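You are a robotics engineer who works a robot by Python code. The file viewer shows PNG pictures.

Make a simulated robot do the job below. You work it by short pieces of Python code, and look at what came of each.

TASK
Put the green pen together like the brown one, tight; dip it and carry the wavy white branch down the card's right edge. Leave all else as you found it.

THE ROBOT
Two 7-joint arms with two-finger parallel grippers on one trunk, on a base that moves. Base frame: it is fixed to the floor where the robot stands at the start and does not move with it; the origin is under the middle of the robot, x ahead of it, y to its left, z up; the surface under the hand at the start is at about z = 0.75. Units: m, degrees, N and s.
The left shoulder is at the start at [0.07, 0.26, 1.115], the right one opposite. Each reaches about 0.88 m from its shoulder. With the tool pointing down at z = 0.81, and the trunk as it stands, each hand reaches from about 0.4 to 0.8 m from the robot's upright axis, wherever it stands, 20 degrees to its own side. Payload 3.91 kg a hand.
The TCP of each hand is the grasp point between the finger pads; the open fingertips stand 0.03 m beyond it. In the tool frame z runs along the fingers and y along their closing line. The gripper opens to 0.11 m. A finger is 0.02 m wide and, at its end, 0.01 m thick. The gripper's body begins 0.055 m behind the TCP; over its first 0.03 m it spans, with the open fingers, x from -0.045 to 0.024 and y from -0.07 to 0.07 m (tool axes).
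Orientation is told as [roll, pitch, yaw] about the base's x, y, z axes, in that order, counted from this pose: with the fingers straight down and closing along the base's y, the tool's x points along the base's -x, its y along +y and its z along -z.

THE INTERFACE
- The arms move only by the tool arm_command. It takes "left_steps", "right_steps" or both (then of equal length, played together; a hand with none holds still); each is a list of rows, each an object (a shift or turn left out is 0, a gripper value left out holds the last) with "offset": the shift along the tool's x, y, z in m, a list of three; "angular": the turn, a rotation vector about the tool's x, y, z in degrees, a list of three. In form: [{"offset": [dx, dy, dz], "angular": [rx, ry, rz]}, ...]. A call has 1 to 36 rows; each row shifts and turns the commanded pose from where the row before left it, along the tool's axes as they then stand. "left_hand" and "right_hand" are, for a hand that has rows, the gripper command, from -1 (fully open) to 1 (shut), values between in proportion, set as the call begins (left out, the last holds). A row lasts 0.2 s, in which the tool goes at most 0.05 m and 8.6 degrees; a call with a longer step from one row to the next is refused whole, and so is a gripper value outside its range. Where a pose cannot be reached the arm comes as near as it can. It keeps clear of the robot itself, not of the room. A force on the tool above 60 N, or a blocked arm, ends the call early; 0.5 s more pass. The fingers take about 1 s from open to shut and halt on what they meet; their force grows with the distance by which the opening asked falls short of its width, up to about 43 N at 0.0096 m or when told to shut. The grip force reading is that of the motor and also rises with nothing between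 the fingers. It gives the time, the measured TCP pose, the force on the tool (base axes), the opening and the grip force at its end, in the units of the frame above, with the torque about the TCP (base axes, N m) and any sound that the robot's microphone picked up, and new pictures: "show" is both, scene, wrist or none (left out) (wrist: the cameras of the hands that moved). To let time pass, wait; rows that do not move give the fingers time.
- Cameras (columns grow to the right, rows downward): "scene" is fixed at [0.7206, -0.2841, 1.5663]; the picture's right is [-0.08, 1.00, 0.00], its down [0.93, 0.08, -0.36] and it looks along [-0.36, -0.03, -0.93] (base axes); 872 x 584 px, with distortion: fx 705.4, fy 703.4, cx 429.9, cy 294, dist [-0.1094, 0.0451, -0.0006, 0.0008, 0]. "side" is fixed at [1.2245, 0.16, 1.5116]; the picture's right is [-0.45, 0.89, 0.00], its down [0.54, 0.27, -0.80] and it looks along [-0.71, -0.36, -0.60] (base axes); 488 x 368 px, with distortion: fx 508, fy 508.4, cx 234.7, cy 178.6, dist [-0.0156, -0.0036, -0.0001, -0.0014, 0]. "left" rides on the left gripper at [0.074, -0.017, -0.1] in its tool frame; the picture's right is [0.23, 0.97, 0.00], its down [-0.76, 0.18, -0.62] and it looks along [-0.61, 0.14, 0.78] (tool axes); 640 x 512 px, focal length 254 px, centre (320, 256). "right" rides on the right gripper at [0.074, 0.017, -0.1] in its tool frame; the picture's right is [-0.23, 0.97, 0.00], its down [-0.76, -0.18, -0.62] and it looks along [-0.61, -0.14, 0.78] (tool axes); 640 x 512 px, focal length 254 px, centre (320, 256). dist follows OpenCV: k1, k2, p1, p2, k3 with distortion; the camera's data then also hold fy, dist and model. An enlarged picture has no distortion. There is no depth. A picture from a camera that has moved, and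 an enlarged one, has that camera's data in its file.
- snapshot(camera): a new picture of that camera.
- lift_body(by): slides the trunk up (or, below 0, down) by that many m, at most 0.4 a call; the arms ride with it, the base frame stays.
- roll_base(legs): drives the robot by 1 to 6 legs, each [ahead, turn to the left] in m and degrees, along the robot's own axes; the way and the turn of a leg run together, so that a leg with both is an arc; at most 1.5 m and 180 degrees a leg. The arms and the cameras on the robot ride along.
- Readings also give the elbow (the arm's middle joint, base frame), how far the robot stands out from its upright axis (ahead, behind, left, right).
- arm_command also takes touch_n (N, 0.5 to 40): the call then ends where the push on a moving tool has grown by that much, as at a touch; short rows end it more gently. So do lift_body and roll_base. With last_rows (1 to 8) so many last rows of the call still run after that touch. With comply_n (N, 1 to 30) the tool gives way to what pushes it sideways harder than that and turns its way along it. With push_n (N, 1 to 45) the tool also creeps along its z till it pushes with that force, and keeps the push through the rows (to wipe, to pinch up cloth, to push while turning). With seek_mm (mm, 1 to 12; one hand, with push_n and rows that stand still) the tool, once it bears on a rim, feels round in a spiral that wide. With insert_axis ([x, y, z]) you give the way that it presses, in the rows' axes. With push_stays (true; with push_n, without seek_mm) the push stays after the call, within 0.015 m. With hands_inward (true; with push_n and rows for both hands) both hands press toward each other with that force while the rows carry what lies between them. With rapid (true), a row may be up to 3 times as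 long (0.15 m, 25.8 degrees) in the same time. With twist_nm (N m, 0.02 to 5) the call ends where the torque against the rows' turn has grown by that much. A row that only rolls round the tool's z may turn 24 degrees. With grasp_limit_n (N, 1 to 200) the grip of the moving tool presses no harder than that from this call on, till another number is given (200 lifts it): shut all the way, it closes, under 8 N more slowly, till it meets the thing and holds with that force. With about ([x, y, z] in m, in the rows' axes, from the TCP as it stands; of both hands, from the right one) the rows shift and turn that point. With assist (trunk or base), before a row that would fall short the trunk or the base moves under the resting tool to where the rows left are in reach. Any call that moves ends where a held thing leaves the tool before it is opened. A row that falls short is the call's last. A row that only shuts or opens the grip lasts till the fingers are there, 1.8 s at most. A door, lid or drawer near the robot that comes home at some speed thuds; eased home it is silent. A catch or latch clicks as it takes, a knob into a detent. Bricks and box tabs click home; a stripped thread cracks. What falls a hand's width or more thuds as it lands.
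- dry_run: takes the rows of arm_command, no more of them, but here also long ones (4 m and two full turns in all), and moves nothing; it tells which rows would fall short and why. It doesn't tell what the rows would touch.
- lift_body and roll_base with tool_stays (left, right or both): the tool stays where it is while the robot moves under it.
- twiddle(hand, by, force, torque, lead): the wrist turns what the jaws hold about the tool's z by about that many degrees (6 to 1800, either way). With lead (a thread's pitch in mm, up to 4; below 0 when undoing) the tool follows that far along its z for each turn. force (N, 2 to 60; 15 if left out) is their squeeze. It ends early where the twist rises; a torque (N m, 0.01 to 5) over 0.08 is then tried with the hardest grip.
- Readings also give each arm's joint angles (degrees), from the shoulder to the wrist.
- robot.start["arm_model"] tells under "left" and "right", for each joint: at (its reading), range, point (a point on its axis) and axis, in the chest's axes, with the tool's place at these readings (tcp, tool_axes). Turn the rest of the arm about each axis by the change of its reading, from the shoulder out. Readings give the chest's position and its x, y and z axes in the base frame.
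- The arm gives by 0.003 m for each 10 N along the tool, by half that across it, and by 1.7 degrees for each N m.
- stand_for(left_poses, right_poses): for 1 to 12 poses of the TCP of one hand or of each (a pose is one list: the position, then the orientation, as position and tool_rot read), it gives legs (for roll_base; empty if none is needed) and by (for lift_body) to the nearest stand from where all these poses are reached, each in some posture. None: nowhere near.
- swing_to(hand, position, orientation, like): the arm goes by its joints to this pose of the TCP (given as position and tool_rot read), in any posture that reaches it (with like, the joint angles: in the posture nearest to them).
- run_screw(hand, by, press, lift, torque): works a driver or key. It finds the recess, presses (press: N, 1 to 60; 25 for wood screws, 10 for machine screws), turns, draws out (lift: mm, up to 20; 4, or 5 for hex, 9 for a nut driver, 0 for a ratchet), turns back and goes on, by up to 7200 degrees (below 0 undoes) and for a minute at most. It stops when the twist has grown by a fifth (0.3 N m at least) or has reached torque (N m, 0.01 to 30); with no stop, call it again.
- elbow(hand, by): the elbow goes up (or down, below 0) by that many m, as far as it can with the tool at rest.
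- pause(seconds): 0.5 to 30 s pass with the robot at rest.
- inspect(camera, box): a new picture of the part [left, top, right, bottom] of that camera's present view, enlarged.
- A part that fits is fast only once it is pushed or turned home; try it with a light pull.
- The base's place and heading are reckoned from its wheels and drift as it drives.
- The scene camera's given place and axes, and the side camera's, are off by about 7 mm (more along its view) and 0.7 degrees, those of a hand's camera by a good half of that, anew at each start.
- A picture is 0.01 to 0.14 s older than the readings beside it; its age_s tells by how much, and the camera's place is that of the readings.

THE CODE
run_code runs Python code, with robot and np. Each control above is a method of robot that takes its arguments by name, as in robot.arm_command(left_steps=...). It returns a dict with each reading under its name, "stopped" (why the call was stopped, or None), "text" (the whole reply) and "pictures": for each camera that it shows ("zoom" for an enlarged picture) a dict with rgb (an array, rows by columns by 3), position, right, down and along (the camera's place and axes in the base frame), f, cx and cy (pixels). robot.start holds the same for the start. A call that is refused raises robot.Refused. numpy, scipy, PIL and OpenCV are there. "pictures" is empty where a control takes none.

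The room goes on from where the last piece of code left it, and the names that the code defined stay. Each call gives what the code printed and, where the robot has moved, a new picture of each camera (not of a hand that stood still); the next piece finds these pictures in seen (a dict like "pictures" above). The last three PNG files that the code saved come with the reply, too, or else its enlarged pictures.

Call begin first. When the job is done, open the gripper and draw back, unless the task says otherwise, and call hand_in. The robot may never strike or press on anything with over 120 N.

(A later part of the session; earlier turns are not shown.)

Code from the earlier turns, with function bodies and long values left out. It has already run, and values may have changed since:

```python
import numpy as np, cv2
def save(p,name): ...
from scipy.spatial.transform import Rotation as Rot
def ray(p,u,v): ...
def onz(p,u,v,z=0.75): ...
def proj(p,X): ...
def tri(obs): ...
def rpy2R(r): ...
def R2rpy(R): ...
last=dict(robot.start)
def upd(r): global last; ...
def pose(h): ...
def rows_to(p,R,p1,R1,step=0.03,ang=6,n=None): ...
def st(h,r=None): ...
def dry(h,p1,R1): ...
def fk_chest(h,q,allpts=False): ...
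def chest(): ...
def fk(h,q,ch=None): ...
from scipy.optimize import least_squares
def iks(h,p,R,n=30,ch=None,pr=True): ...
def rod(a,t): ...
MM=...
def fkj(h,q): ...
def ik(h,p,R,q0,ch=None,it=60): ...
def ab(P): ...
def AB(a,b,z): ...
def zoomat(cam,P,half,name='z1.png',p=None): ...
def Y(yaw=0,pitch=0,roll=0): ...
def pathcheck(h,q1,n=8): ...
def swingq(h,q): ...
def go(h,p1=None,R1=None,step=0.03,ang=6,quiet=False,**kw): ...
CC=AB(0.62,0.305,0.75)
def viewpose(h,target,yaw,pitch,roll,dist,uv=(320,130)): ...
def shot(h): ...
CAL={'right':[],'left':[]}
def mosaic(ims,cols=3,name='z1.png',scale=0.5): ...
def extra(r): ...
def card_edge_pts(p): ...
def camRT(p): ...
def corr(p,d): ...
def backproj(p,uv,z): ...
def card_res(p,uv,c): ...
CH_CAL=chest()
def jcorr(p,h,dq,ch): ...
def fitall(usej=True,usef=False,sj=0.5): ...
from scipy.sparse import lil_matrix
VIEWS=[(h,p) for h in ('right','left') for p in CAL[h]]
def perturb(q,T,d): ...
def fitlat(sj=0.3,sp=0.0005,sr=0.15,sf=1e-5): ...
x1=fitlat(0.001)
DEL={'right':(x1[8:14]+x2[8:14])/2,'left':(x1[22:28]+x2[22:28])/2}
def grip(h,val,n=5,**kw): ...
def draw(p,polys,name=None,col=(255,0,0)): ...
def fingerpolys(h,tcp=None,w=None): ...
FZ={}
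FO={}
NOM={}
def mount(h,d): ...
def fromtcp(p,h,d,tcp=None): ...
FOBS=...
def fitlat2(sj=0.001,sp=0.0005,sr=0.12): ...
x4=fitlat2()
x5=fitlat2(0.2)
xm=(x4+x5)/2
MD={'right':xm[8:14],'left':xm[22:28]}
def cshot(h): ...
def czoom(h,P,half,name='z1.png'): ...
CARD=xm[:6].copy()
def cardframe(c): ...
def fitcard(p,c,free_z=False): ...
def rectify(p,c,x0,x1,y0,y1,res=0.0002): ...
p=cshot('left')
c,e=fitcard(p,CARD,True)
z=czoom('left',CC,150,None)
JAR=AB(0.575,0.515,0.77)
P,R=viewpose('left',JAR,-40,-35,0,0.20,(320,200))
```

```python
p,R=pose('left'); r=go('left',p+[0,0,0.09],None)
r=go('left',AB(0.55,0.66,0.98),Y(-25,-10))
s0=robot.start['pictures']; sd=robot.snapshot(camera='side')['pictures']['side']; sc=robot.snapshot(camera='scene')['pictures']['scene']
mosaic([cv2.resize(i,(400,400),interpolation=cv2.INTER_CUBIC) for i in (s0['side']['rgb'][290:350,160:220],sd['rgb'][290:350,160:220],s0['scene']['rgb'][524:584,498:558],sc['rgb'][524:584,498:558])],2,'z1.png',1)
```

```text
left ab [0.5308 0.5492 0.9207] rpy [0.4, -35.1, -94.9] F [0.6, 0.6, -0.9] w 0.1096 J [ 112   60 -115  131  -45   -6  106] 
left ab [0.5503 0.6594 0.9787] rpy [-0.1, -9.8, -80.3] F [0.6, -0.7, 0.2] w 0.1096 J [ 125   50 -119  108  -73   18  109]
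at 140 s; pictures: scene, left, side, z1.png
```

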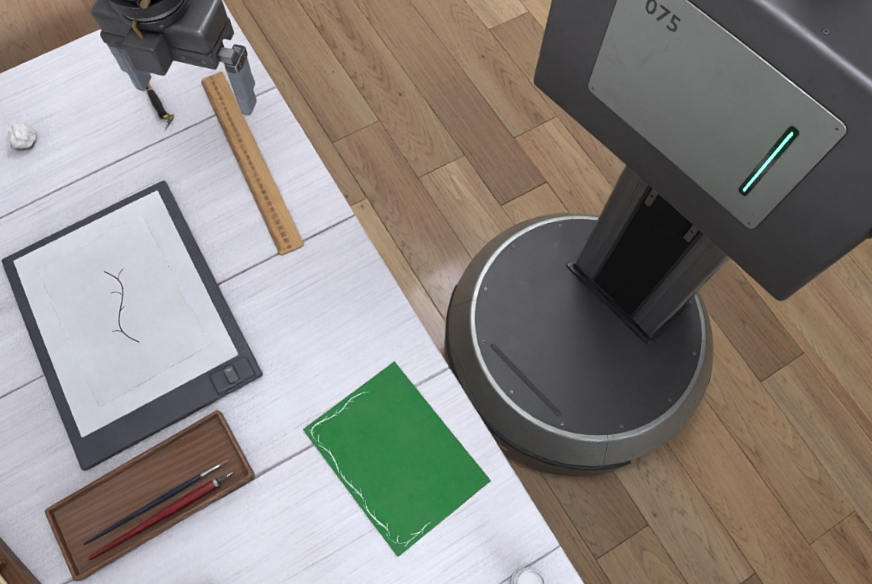

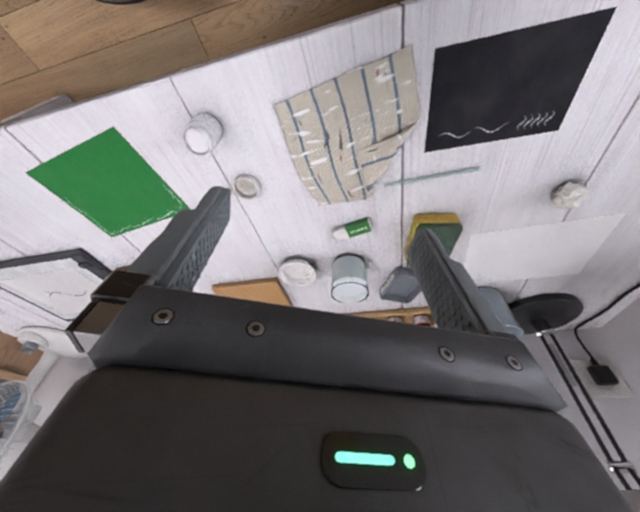

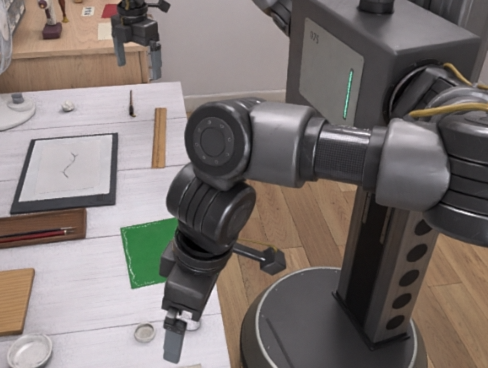

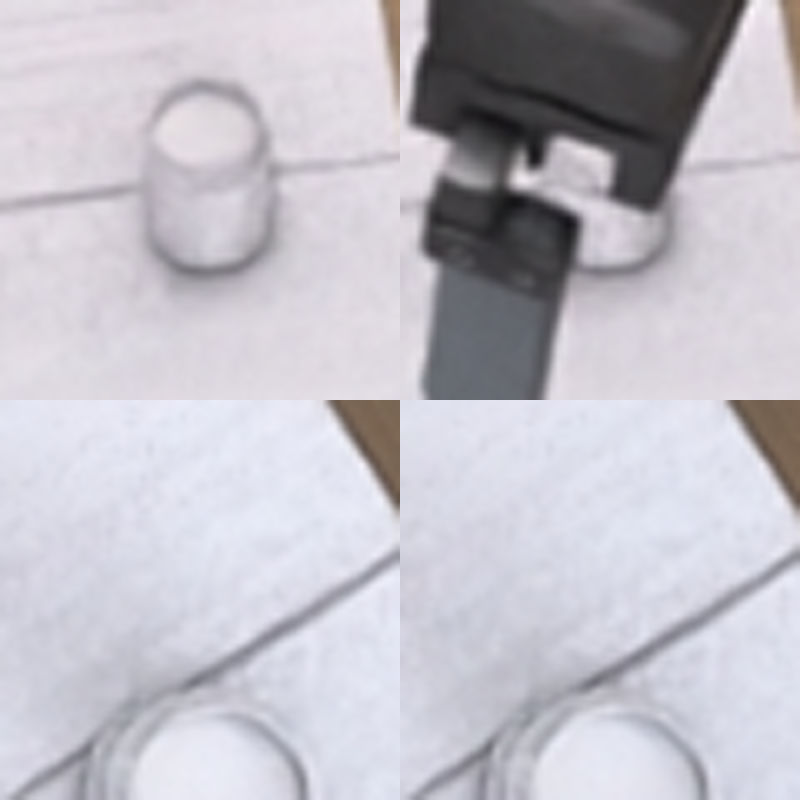

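```python
def chest_at(a,b,hd,z=1.115): return AB(a,b,z),Rot.from_euler('z',hd-55,degrees=True).as_matrix()
def Rhold(yaw):
    z=np.array([np.cos(np.radians(yaw-55)),np.sin(np.radians(yaw-55)),0]); x=np.array([0,0,1.]); return np.c_[x,np.cross(z,x),z]
def chk(h,P,R,q0,ch,tag=''):
    q,e,a,el=ik(h,P,R,q0,ch); rg=MM[h]['rg']; print(tag,h,q.round(0),'err',round(e*1000,1),round(a,1),'margin',round(np.min(np.minimum(q-rg[:,0],rg[:,1]-q))),'elbow',ab(el).round(2)); return q
for base in [(0.46,0.2,0),(0.46,0.2,12),(0.46,0.2,-12)]:
    ch=chest_at(*base); print(base)
    chk('left',AB(1.066,0.185,0.797),Y(109),[95,0,-110,60,-70,20,-100],ch,'tail')
    chk('right',AB(1.085,0.253,0.796),Y(30),[95,0,-110,60,-70,20,120],ch,'ring')
    chk('right',AB(1.123,0.152,0.796),Y(100),[95,0,-110,60,-70,20,60],ch,'head')
ch=chest_at(0.46,0.2,12)
for yaw in(-45,-70,-90):
    print(yaw); iks('left',AB(0.88,0.18,0.87),Rhold(yaw),n=12,ch=ch)
chk('right',AB(0.88,0.18,0.95),Y(100),[110,20,-110,100,-70,20,60],ch,'work');
```

```text
(0.46, 0.2, 0)
tail left [  94.  -14. -120.   47.  -69.   23.  -97.] err 0.0 0.0 margin 9 elbow [0.89 0.34 1.12]
ring right [  93.  -23. -143.   32.  -56.   46.  131.] err 34.8 3.2 margin 0 elbow [0.87 0.11 1.11]
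head right [  92.  -15. -137.   32.  -62.   40.   46.] err 0.0 0.0 margin 8 elbow [0.89 0.06 1.11]
(0.46, 0.2, 12)
tail left [  95.  -23. -147.   33.  -45.   51.  -84.] err 114.2 13.1 margin 0 elbow [0.84 0.38 1.12]
ring right [  92.    0. -111.   55.  -74.   13.  129.] err 0.0 0.0 margin 10 elbow [0.95 0.07 1.12]
head right [  94.   12. -115.   61.  -70.   15.   53.] err 0.0 0.0 margin 14 elbow [ 0.96 -0.01  1.13]
(0.46, 0.2, -12)
tail left [  96.    7. -115.   72.  -68.   13.  -83.] err 0.0 0.0 margin 16 elbow [0.96 0.38 1.14]
ring right [  87.  -23. -147.   12.   -6.   72.  171.] err 107.3 36.8 margin 0 elbow [0.84 0.02 1.07]
head right [  81.  -23. -147.    2.    1.   82.   98.] err 66.0 37.8 margin 0 elbow [0.83 0.02 1.04]
-45
   [  40.   19.  -94.  121.   34.  -30. -153.] elbow [ 0.89 -0.21  0.83] margin 19
   [   7.    7.  -47.  121.  -12.  -29. -164.] elbow [ 0.72 -0.15  0.74] margin 8
-70
   [  26.   16.  -51.  113.  -31.   -7. -140.] elbow [ 0.85 -0.18  0.79] margin 31
   [  57.   24.  -99.  113.   13.   -5. -127.] elbow [ 0.96 -0.23  0.91] margin 31
   [  38.   23.  -70.  113.  -12.   -5. -135.] elbow [ 0.91 -0.19  0.84] margin 31
-90
   [  59.   23.  -92.  102.   -5.   21. -123.] elbow [ 0.96 -0.25  0.93] margin 42
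   [  41.   18.  -60.  100.  -37.   17. -135.] elbow [ 0.9  -0.23  0.85] margin 37
   [  72.   20. -115.  102.   19.   20. -114.] elbow [ 0.98 -0.28  0.99] margin 32
work right [ 121.   16. -109.  125.  -65.   19.  111.] err 0.0 0.0 margin 19 elbow [ 0.92 -0.04  1.3 ]
at 140 s; pictures: none, as the robot has not moved
```

```python
def relpose(ahead,left,z,yaw,pitch=0):
    c,C=chest(); hd=np.degrees(np.arctan2(C[1,0],C[0,0])); return np.array([c[0],c[1],0])+C[:,0]*ahead+C[:,1]*left+[0,0,z], rpy2R([0,pitch,hd+yaw])
r=go('right',*relpose(0.40,-0.22,1.02,50,-5))
r=go('left',*relpose(0.42,0.14,1.02,-60,-5))
r=upd(robot.roll_base(legs=[[0,-12.2],[0.335,0],[0,-12]])); print(r['stopped'],r['robot x, y, heading'],ab(np.array(r['chest position']))); extra(r)
```

```text
right ab [0.5573 0.0683 1.0208] rpy [0.0, -5.2, 7.0] F [-0.2, -0.3, 0.1] w 0.1101 J [ 137   37 -115  134  -64   26  137] 
left ab [0.5002 0.4265 1.0213] rpy [0.0, -4.9, -102.7] F [-0.3, -0.1, -0.1] w 0.1096 J [ 128   25 -105  125  -67   26  133] 
None [0.4304, -0.2509, -66.2] [0.4537 0.206  1.1137]
at 148 s; pictures: scene, right, left, side
```

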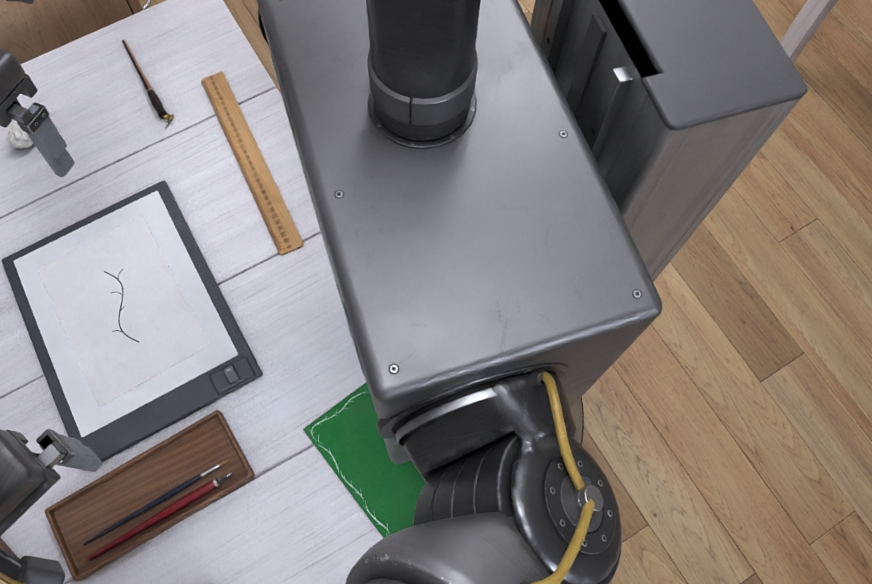

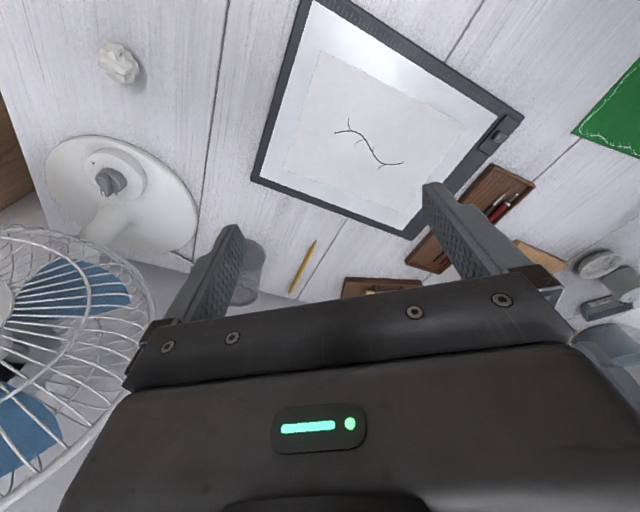

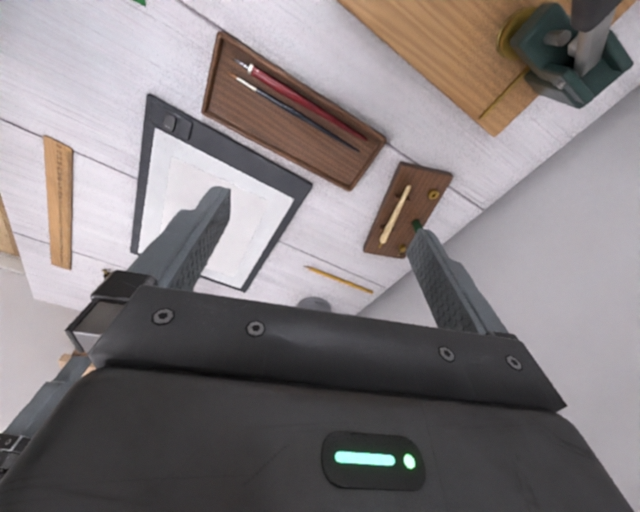

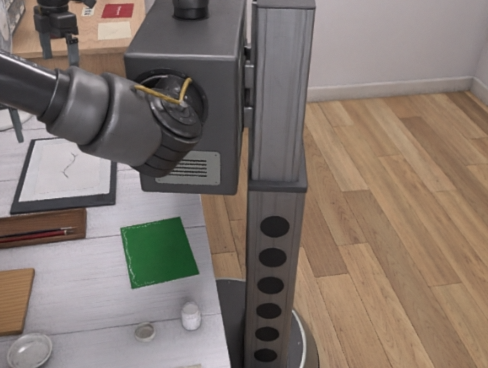

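```python
TL=AB(1.062,0.195,0.78)
r=go('left',AB(1.0,0.20,0.95),Y(-40,0))
r=go('left',AB(1.07,0.19,0.875),Y(-20,0))
T1=czoom('left',TL,120,'z1.png')
r=go('left',AB(1.0,0.19,0.92),Y(-90,0),quiet=True)
r=go('left',AB(1.0,0.19,0.92),Y(-180,0),quiet=True)
r=go('left',AB(1.0,0.19,0.92),Y(-251,0))
r=go('left',AB(1.06,0.20,0.875),Y(-251,0))
T2=czoom('left',TL,120,'z2.png')
```

```text
left ab [0.9984 0.2002 0.9511] rpy [0.2, 0.2, -94.6] F [0.1, -0.3, -0.1] w 0.1096 J [ 116   11 -114   94  -71   24  143] 
left ab [1.0713 0.1903 0.8748] rpy [-0.4, 0.1, -75.1] F [0.1, 0.5, -0.2] w 0.1096 J [ 105    6 -118   72  -69   23  147] 
left ab [0.9974 0.1899 0.9194] rpy [0.0, -0.2, 53.8] F [0.5, -0.7, -0.1] w 0.1096 J [ 120    6 -127   95  -54   27  -62] 
left ab [1.0605 0.2014 0.8756] rpy [-0.1, 0.1, 54.4] F [0.5, 0.6, 0.9] w 0.1096 J [ 110    6 -127   80  -59   26  -75]
at 162 s; pictures: scene, left, side, z1.png, z2.png
```

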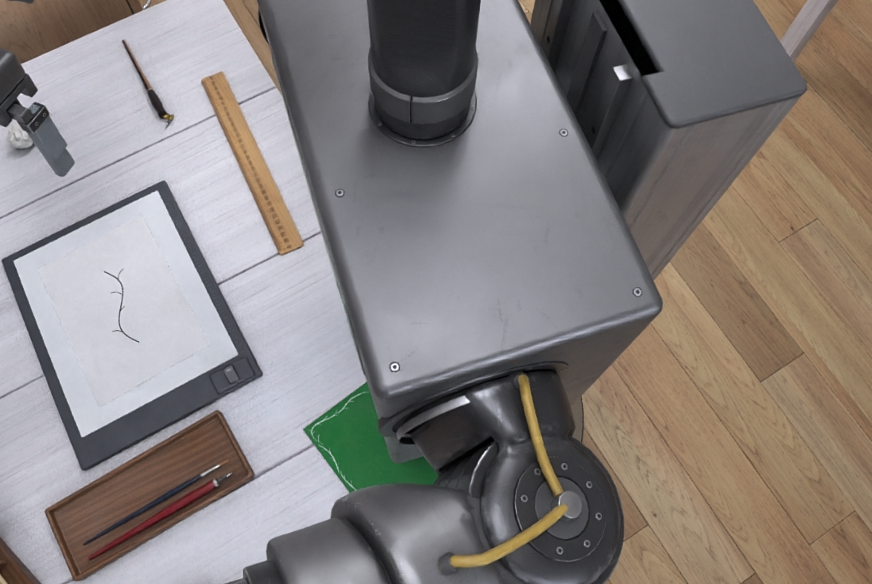

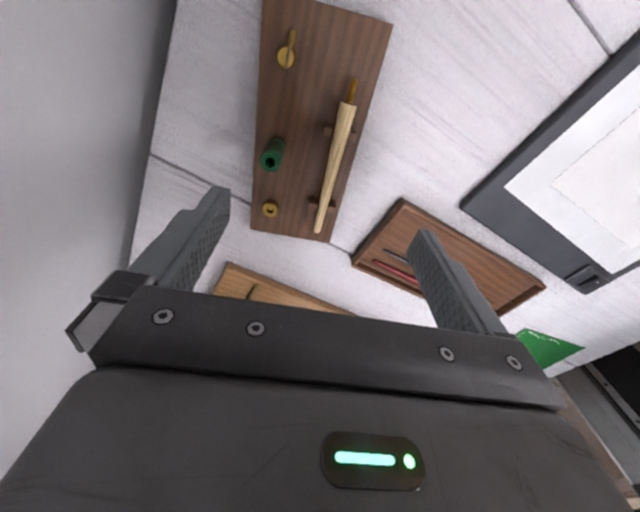

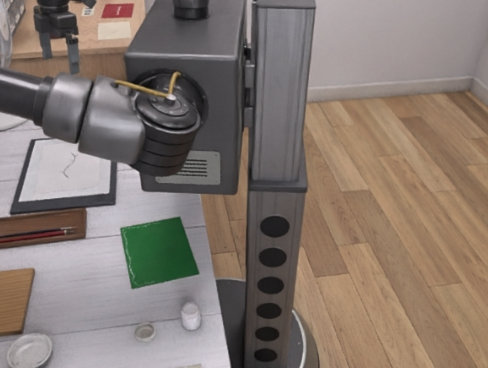

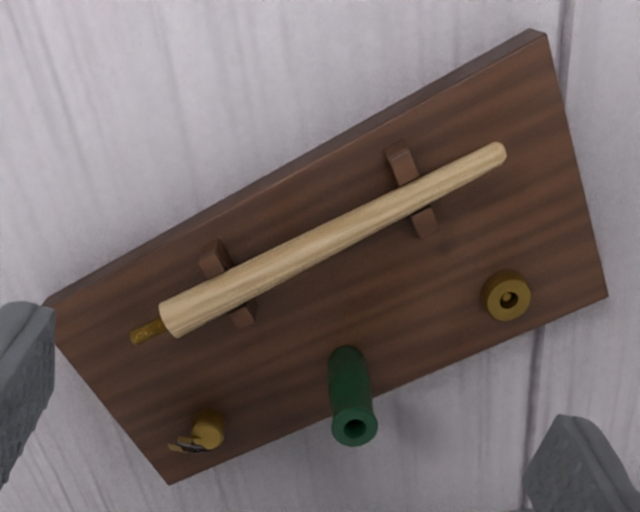

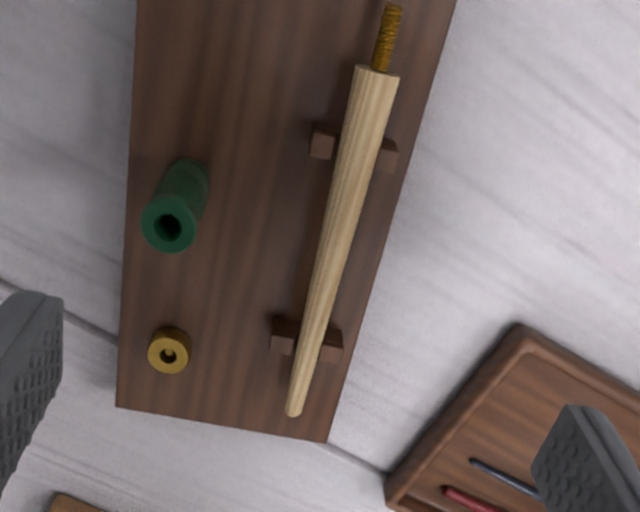

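```python
F={}
for n,(a_,b_) in dict(studtip=((133,338),(394,7)),shoulder=((168,321),(377,73)),tend=((499,152),(293,411)),gtop=((355,428),(168,226)),ring=((509,300),(168,356)),cA=((608,296),(116,406)),cB=((547,36),(327,443)),rest1=((244,317),(321,146)),rest2=((426,225),(281,344))).items():
    X,e=tri([(T1,*a_),(T2,*b_)]); F[n]=X; print(n,ab(X),e)
d=F['shoulder']-F['tend']; print(np.linalg.norm(d),np.degrees(np.arctan2(d[1],d[0]))+55,np.degrees(np.arcsin(d[2]/np.linalg.norm(d))),np.linalg.norm(F['studtip']-F['shoulder']))
u=d/np.linalg.norm(d)
for n in('rest1','rest2','gtop','ring'): v=F[n]-F['shoulder']; print(n,'along',v@u,'side',np.cross(u,v)[2])
def wid(p,a_,b_,P):
    o,da=ray(p,*a_);_,db=ray(p,*b_); return np.arccos(da@db)*np.linalg.norm(P-o)
print('shoulder dia',wid(T2,(355,66),(399,77),F['shoulder']),'stud',wid(T2,(378,36),(396,40),F['studtip']),'end',wid(T2,(286,405),(302,408),F['tend']),'ring',wid(T2,(147,353),(190,358),F['ring']),'grip',wid(T2,(141,222),(196,230),F['gtop']))
```

```text
studtip [1.0804 0.1351 0.7806] [0.29, 0.29]
shoulder [1.0758 0.1478 0.7819] [0.59, 0.59]
tend [1.0402 0.2449 0.7804] [0.06, 0.06]
gtop [1.1041 0.2006 0.8076] [0.12, 0.12]
ring [1.0849 0.2521 0.7743] [0.03, 0.03]
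cA [1.0912 0.2859 0.766 ] [0.18, 0.18]
cB [1.0172 0.2582 0.7668] [0.42, 0.42]
rest1 [1.0782 0.1702 0.7793] [0.0, 0.0]
rest2 [1.0569 0.2257 0.78  ] [0.08, 0.08]
0.10335101162984763 -69.88961219756195 0.8529151928548157 0.013652813778772966
rest1 along -0.020196564064165923 side 0.009962284171600992
rest2 along -0.07961600314385722 side 0.009049922242799588
gtop along -0.03938909292648767 side 0.0447449781916948
ring along -0.09489884214161486 side 0.044451412099512644
shoulder dia 0.0112445887936721 stud 0.0044748350997009835 end 0.005572925131301496 ring 0.014099542897725605 grip 0.013266712266568914
at 162 s; pictures: none, as the robot has not moved
```

```python
def gv(w): return 1-2*w/0.11
uh=u.copy(); uh[2]=0; uh/=np.linalg.norm(uh)
G=F['shoulder']-uh*0.038; G[2]=0.7985
grip('left',gv(0.024),6)
r=go('left',G+[0,0,0.04],Y(-249.9))
r=go('left',G+[0,0,0.018],Y(-249.9),step=0.01)
T,R=pose('left'); print('err',ab(T-G))
z=czoom('left',G-[0,0,0.017],90,None)
draw(z,[[F['shoulder'],F['tend']],[T+R@[0.05,0,T[2]-0.781],T+R@[-0.05,0,T[2]-0.781]]],'z1.png');
```

```text
left w 0.0237 gf 0.0 F [-0.4, 0.5, 0.7] 
   > left_mean force: [-0.38, 0.05, 0.08]
   > right_mean force: [0.0, 0.02, 0.1]
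left ab [1.0618 0.1838 0.8376] rpy [0.2, -0.1, 54.8] F [0.4, 1.1, -0.3] w 0.0237 J [ 106    3 -128   75  -58   25  -75] 
left ab [1.0629 0.1827 0.8169] rpy [-0.2, 0.2, 55.4] F [0.6, -0.5, 0.1] w 0.0237 J [ 104    3 -128   74  -56   23  -75] 
err [ 0.0002 -0.0008  0.0184]
at 166 s; pictures: scene, left, side, z1.png
```

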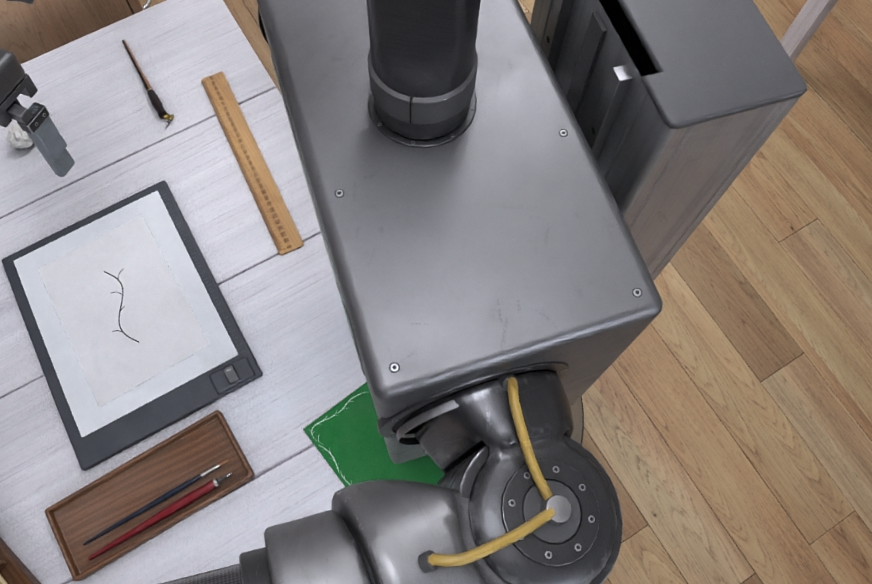

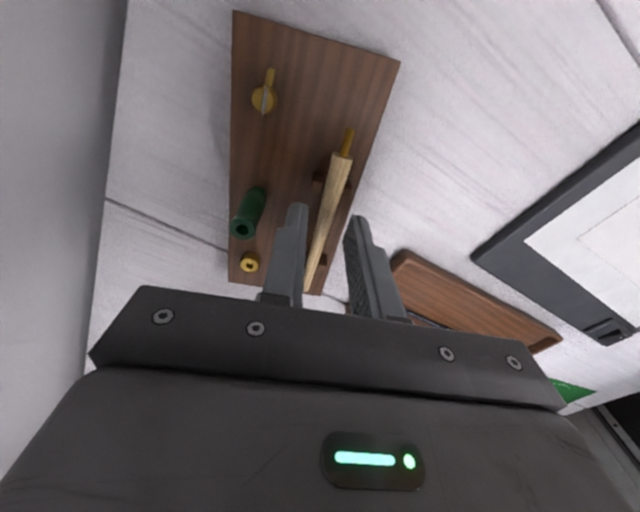

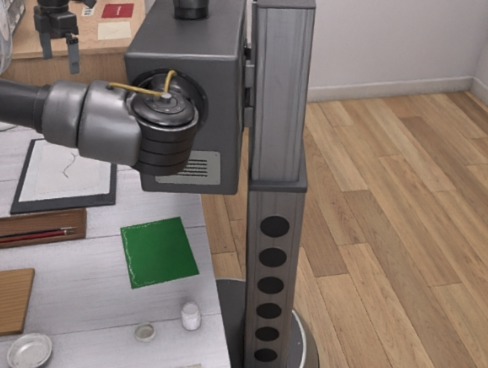

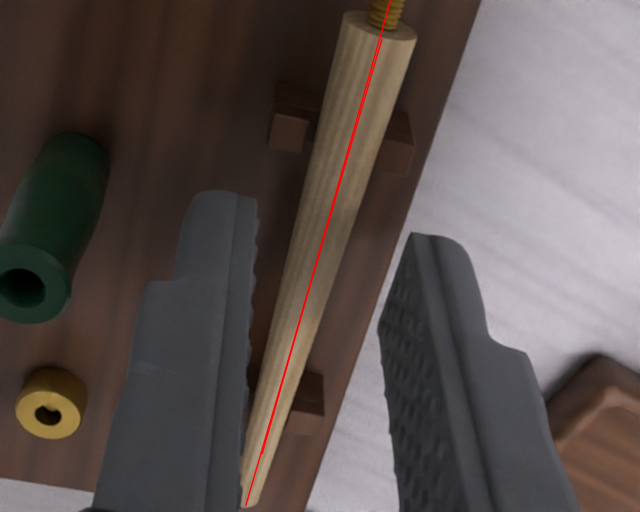

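```python
def shift(h,d,n=None,step=0.005,quiet=False,**kw):
    # shift by d (base axes) from the commanded pose, no turn
    T,R=pose(h); d=np.array(d,float); n=n or max(1,int(np.ceil(np.linalg.norm(d)/step)))
    r=upd(robot.arm_command(**{h+'_steps':[{'offset':[float(x) for x in R.T@d/n]}]*n},**kw))
    if not quiet or r['stopped']: print(h,'ab',ab(pose(h)[0]),'rpy',last[h+'_tool_rot'],'F',last[h+'_ft_force'],'w',last[h+'_width'],r['stopped'] or '')
    extra(r); return r
r=shift('left',[0,0,-0.018],touch_n=4)
if not r['stopped']:
    grip('left',1,8)
    z=czoom('left',F['shoulder']-uh*0.015,70,'z1.png')
    r=shift('left',[0,0,0.03],step=0.004)
    z=czoom('left',F['shoulder']-uh*0.015+[0,0,0.03],70,'z2.png')
```

```text
left ab [1.0631 0.1831 0.7997] rpy [-0.2, 0.2, 55.4] F [0.0, -0.4, 0.2] w 0.0237 
left w 0.0085 gf 43.1 F [-0.1, -0.9, -0.7] 
   > left_mean force: [0.01, 0.15, 0.0]
   > right_mean force: [-0.11, 0.01, -0.09]
left ab [1.0629 0.1842 0.83  ] rpy [-0.2, 0.1, 55.4] F [0.0, 0.0, -0.7] w 0.0085
at 171 s; pictures: scene, left, side, z1.png, z2.png
```

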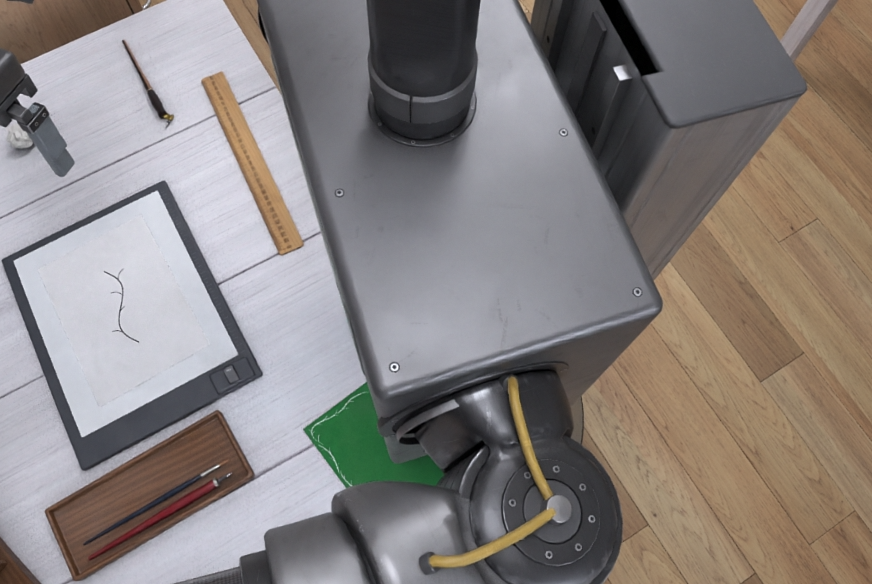

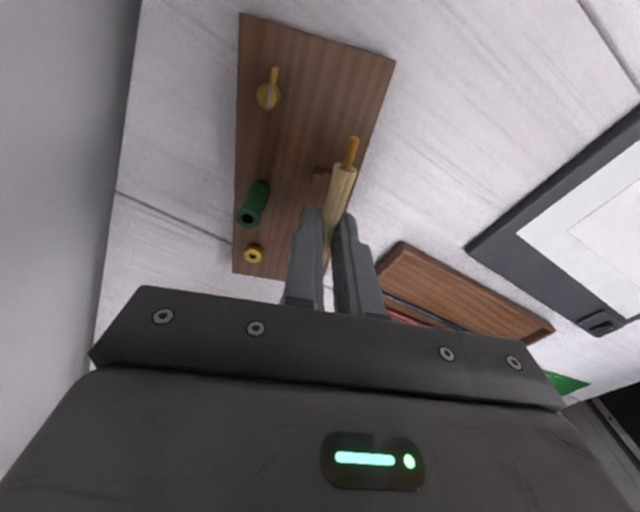

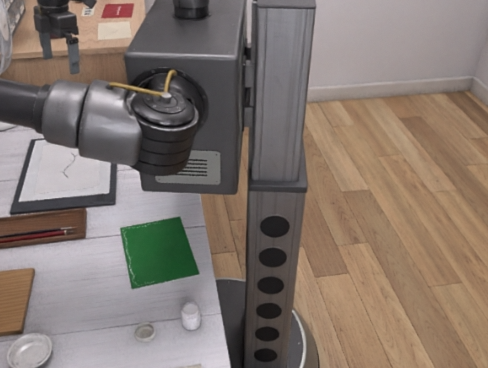

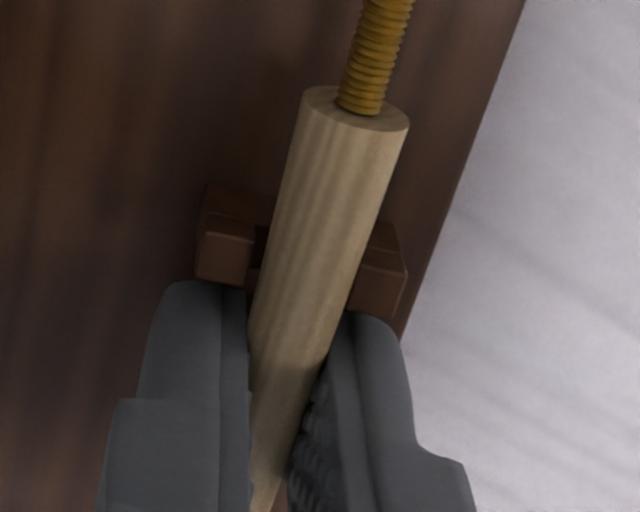

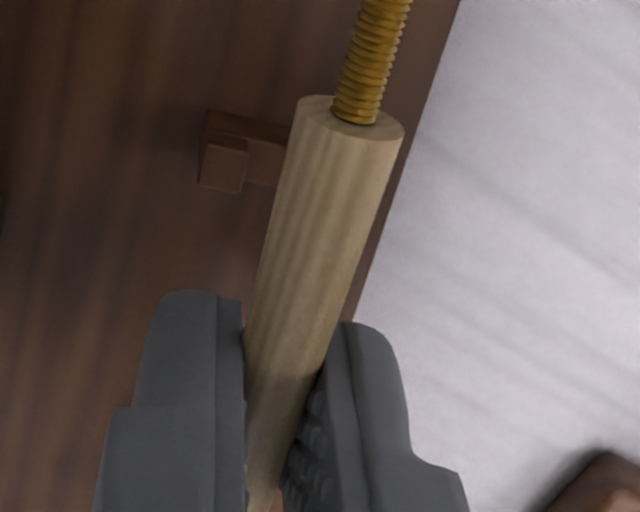

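```python
r=shift('left',[0,0,0.06],step=0.015)
r=go('left',AB(0.90,0.20,0.98),None)
ch=chest_at(0.454,0.206,12)
for (a,b,z,yaw) in [(0.82,0.12,0.90,-80),(0.82,0.12,0.90,-100),(0.84,0.06,0.90,-90),(0.80,0.15,0.92,-95)]:
    print(a,b,z,yaw)
    for q0 in ([60,23,-92,102,-5,21,-123],[85,25,-125,102,25,21,-110]):
        q=chk('left',AB(a,b,z),Rhold(yaw),q0,ch); print('     pts',[ab(x).round(2) for x in fk('left',q,ch)[2][4:6]])
    chk('right',AB(a,b,z+0.09),Y(60),[110,20,-110,100,-70,20,100],ch,'work');
```

```text
left ab [1.0632 0.1822 0.8889] rpy [-0.2, 0.1, 55.4] F [-0.3, 0.2, 0.1] w 0.0085 
left ab [0.9004 0.2018 0.9815] rpy [-0.2, 0.2, 55.4] F [-0.9, 0.1, 0.2] w 0.0085 J [ 122   13 -106  115  -69   24  -46] 
0.82 0.12 0.9 -80
 left [  51.   17.  -87.  116.   -4.   -8. -128.] err 0.0 0.0 margin 28 elbow [0.73 0.61 0.88]
     pts [array([0.78, 0.38, 0.89]), array([0.79, 0.31, 0.9 ])]
 left [  56.   17.  -95.  116.    4.   -8. -126.] err 0.0 0.0 margin 28 elbow [0.75 0.62 0.91]
     pts [array([0.78, 0.38, 0.89]), array([0.79, 0.31, 0.9 ])]
work right [ 131.   24. -106.  142.  -61.   24.  161.] err 0.0 0.0 margin 2 elbow [ 0.87 -0.1   1.34]
0.82 0.12 0.9 -100
 left [  60.   14.  -89.  105.  -12.   19. -122.] err 0.0 0.0 margin 37 elbow [0.77 0.6  0.93]
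     pts [array([0.85, 0.38, 0.91]), array([0.85, 0.31, 0.9 ])]
 left [  64.   14.  -97.  105.   -4.   19. -119.] err 0.0 0.0 margin 37 elbow [0.78 0.61 0.95]
     pts [array([0.84, 0.38, 0.91]), array([0.85, 0.31, 0.9 ])]
work right [ 131.   24. -106.  142.  -61.   24.  161.] err 0.0 0.0 margin 2 elbow [ 0.87 -0.1   1.34]
0.84 0.06 0.9 -90
 left [  58.    7.  -91.  102.   -6.    5. -123.] err 0.0 0.0 margin 30 elbow [0.78 0.55 0.91]
     pts [array([0.83, 0.33, 0.9 ]), array([0.84, 0.25, 0.9 ])]
 left [  61.    6.  -96.  102.    0.    5. -120.] err 0.0 0.0 margin 29 elbow [0.79 0.56 0.93]
     pts [array([0.83, 0.33, 0.9 ]), array([0.84, 0.25, 0.9 ])]
work right [ 132.   35. -110.  144.  -66.   24.  150.] err 1.5 0.3 margin 0 elbow [ 0.86 -0.17  1.32]
0.8 0.15 0.92 -95
 left [  57.   21.  -85.  116.  -13.    9. -122.] err 0.0 0.0 margin 28 elbow [0.75 0.64 0.92]
     pts [array([0.81, 0.42, 0.93]), array([0.82, 0.34, 0.92])]
 left [  63.   21.  -94.  116.   -5.   10. -120.] err 0.0 0.0 margin 28 elbow [0.76 0.64 0.94]
     pts [array([0.81, 0.42, 0.93]), array([0.82, 0.34, 0.92])]
work right [ 133.   20. -102.  141.  -59.   27.  166.] err 0.0 0.0 margin 3 elbow [ 0.86 -0.07  1.36]
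at 174 s; pictures: scene, left, side
```

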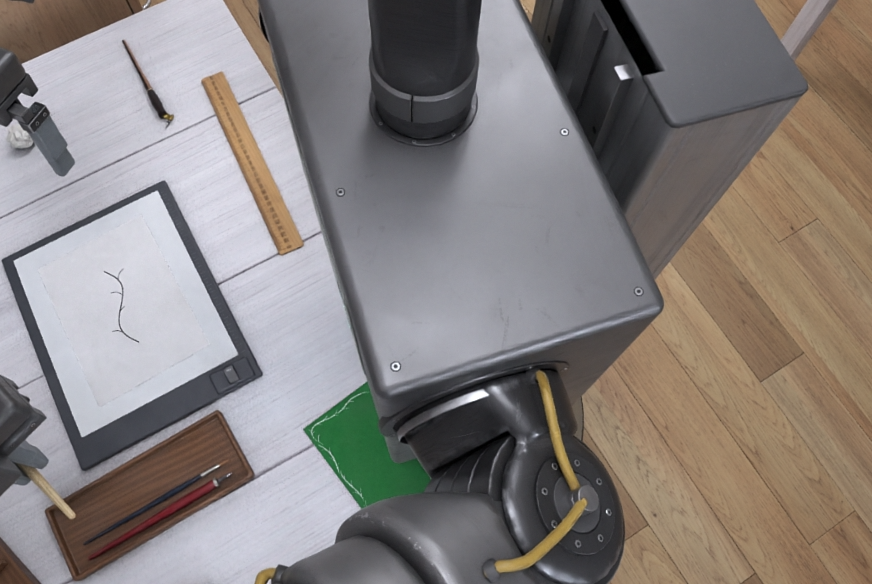

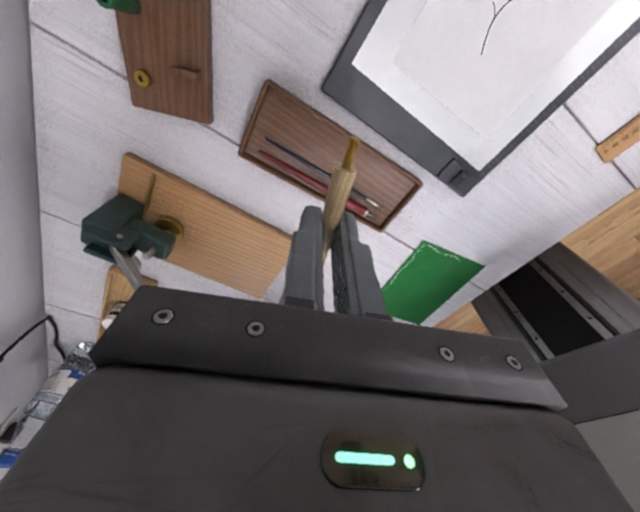

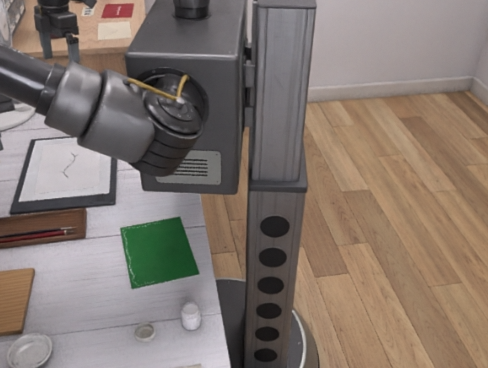

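```python
r=go('left',AB(0.88,0.12,1.0),None)
r=upd(robot.roll_base(legs=[[0,23.5]])); print(r['stopped'],r['robot x, y, heading'],ab(np.array(r['chest position']))); extra(r)
print(ab(pose('left')[0]),ab(pose('right')[0]))
r=go('right',AB(0.92,-0.06,1.05),Y(60,0))
r=go('left',AB(0.88,0.22,1.0),Y(-255))
r=go('left',AB(0.90,0.16,0.96),Rhold(-78))
print(ab(np.array(last['left_elbow'])))
```

```text
left ab [0.8797 0.121  0.9991] rpy [-0.2, 0.2, 55.4] F [0.2, -0.4, -0.3] w 0.0085 J [ 123    1 -102  105  -70   28  -43] 
None [0.4263, -0.2525, -43.3] [0.4516 0.2035 1.1143]
[0.8775 0.2953 0.9995] [0.8892 0.0683 1.0211]
right ab [ 0.9196 -0.0581  1.0501] rpy [0.0, -0.1, 5.1] F [0.2, -1.2, -0.1] w 0.1101 J [ 148   48 -128  126  -77   34  110] 
left ab [0.8809 0.2207 1.0008] rpy [-0.1, -0.3, 50.2] F [0.0, -0.2, -0.4] w 0.0085 J [ 125  -10 -104   95  -66   32  -69] 
left ab [0.8986 0.1589 0.9587] rpy [135.2, 89.7, -177.8] F [-0.3, 0.0, -0.1] w 0.0085 J [  68   20  -92  112    2   -1 -113] 
[0.777  0.6446 0.9754]
at 185 s; pictures: scene, right, left, side
```

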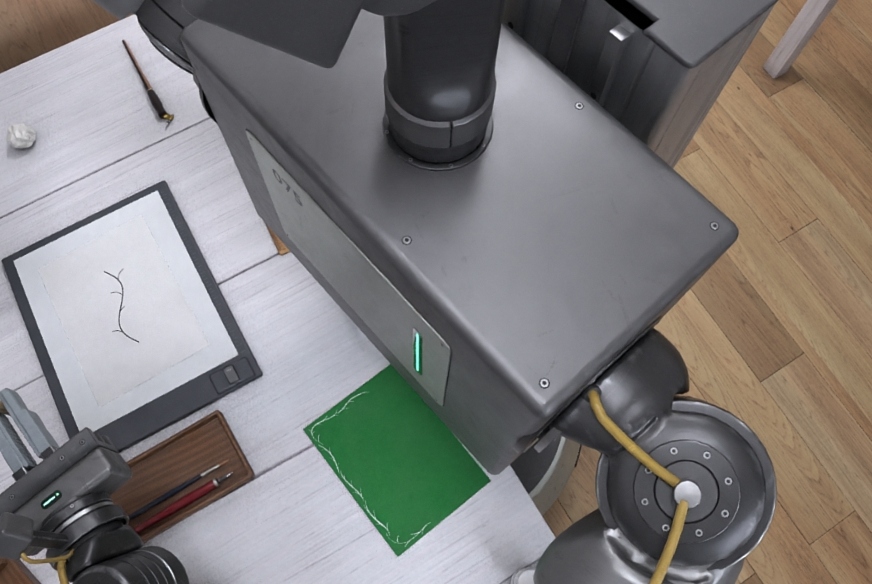

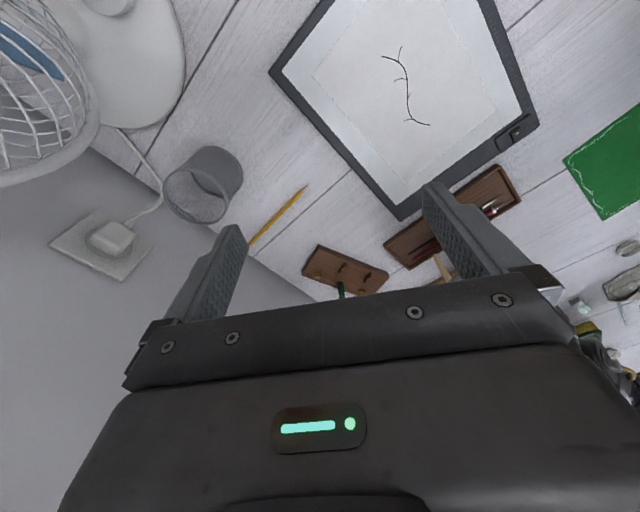

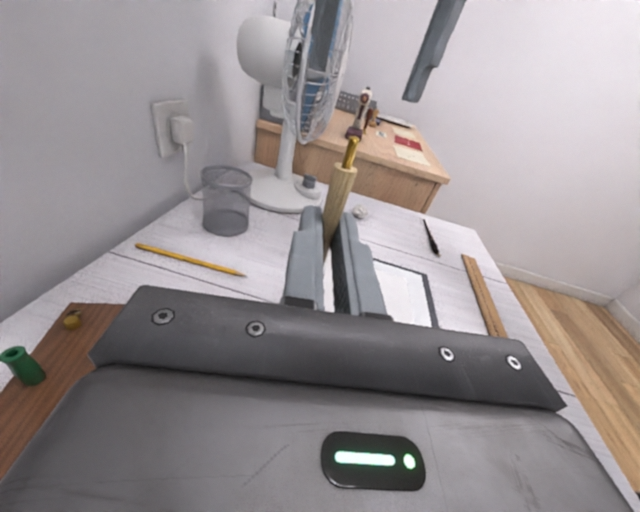

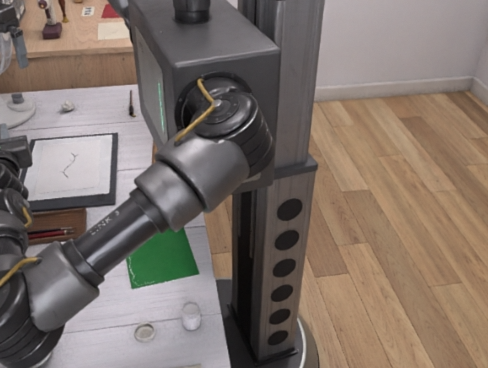

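```python
r=upd(robot.elbow(hand='left',by=0.07)); print(ab(np.array(last['left_elbow'])),last['left_joint angles']); extra(r)
r=go('left',AB(0.905,0.08,0.91),Rhold(-78)); print(ab(np.array(last['left_elbow'])))
r=go('left',AB(0.905,0.07,0.875),Rhold(-78)); print(ab(np.array(last['left_elbow'])))
T,R=pose('left')
S1=czoom('left',T+R@[0.04,0,0.018],54,'z1.png')
```

```text
[0.8016 0.6319 1.0402] [80.8, 18.0, -111.7, 111.6, 20.8, -2.3, -106.8]
left ab [0.9042 0.0799 0.91  ] rpy [120.7, 89.7, 167.6] F [-0.7, 0.9, 0.8] w 0.0085 J [  74    6 -112  100   22   -3 -109] 
[0.8186 0.5558 0.9961]
left ab [0.9045 0.0698 0.8753] rpy [-29.1, 89.7, 17.9] F [0.3, 1.0, -0.4] w 0.0085 J [  70    4 -113   95   23   -1 -112] 
[0.8156 0.5394 0.9735]
at 188 s; pictures: scene, left, side, z1.png
```

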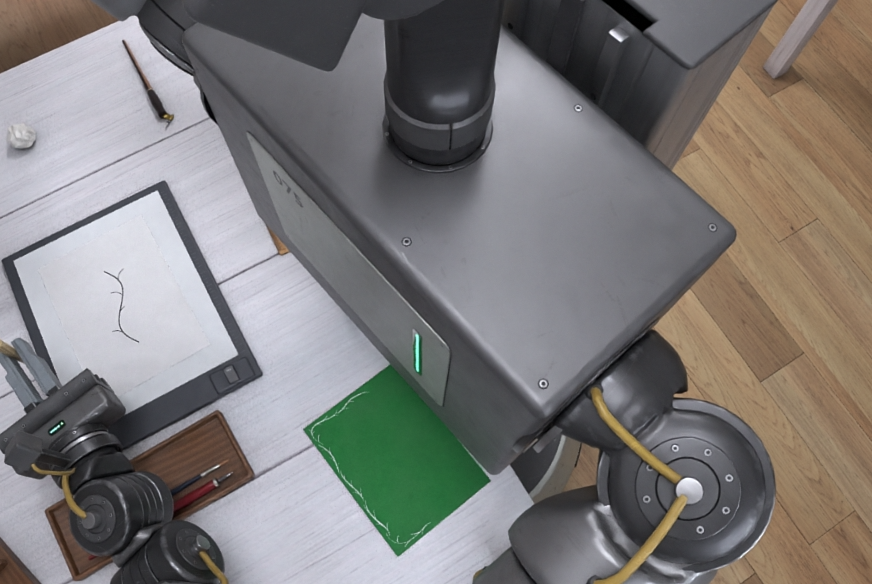

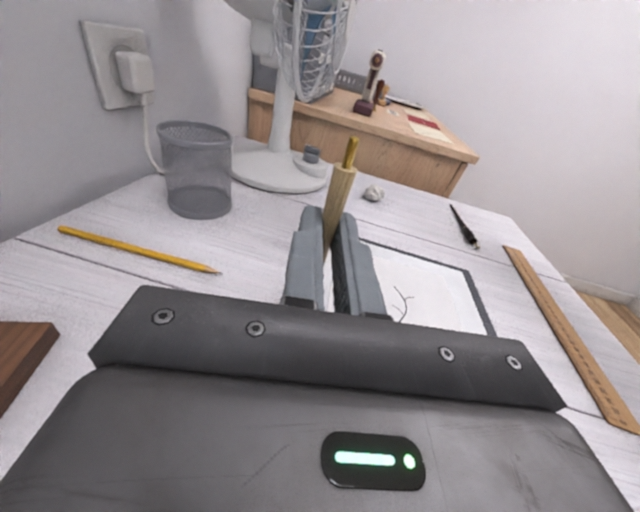

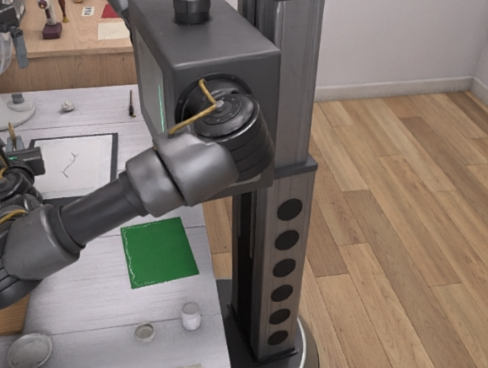

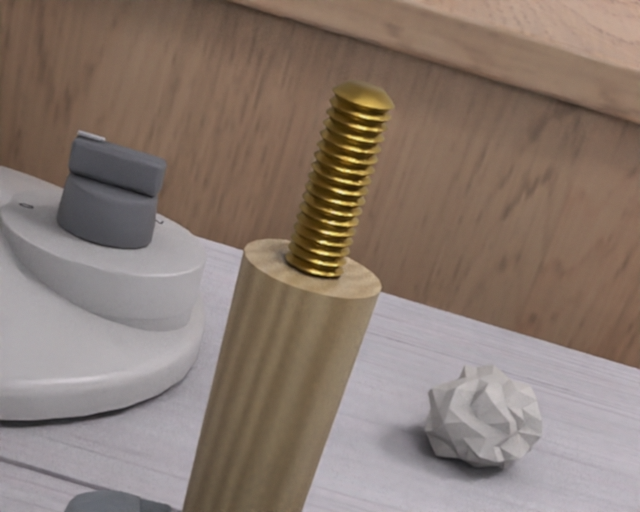

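```python
r=go('right',AB(1.0,0.05,1.05),Y(60,0))
r=go('right',AB(1.08,0.20,0.98),Y(50,0))
r=go('right',AB(1.095,0.22,0.87),Y(35,0)); print(ab(np.array(last['right_elbow'])))
A1=czoom('right',F['ring'],54,None); A1g=czoom('right',F['gtop']-[0,0,0.02],54,None); A1h=czoom('right',AB(1.123,0.15,0.78),54,None)
r=go('right',AB(1.08,0.22,0.87),Y(110,0))
A2=czoom('right',F['ring'],54,None); A2g=czoom('right',F['gtop']-[0,0,0.02],54,None); A2h=czoom('right',AB(1.123,0.15,0.78),54,None)
mosaic([A1,A2],2,'z1.png',1); mosaic([A1g,A2g],2,'z2.png',1); mosaic([A1h,A2h],2,'z3.png',1)
```

```text
right ab [0.999  0.0492 1.0496] rpy [0.1, -0.1, 5.1] F [-0.6, 0.7, 0.9] w 0.1101 J [ 136   30 -125  105  -71   35  110] 
right ab [1.0817 0.1994 0.9791] rpy [-0.3, 0.2, -5.4] F [0.4, -0.5, -0.3] w 0.1101 J [ 119    6 -126   72  -68   38  116] 
right ab [1.0955 0.2202 0.871 ] rpy [0.1, 0.3, -19.8] F [0.2, -0.1, 0.2] w 0.1101 J [ 106    3 -126   65  -64   29  130] 
[0.9331 0.0447 1.201 ]
right ab [1.0783 0.2211 0.8688] rpy [-0.1, -0.1, 55.0] F [0.0, 0.3, 0.1] w 0.1101 J [ 109    4 -128   73  -59   28   62]
at 197 s; pictures: scene, right, left, side, z1.png, z2.png, z3.png
```

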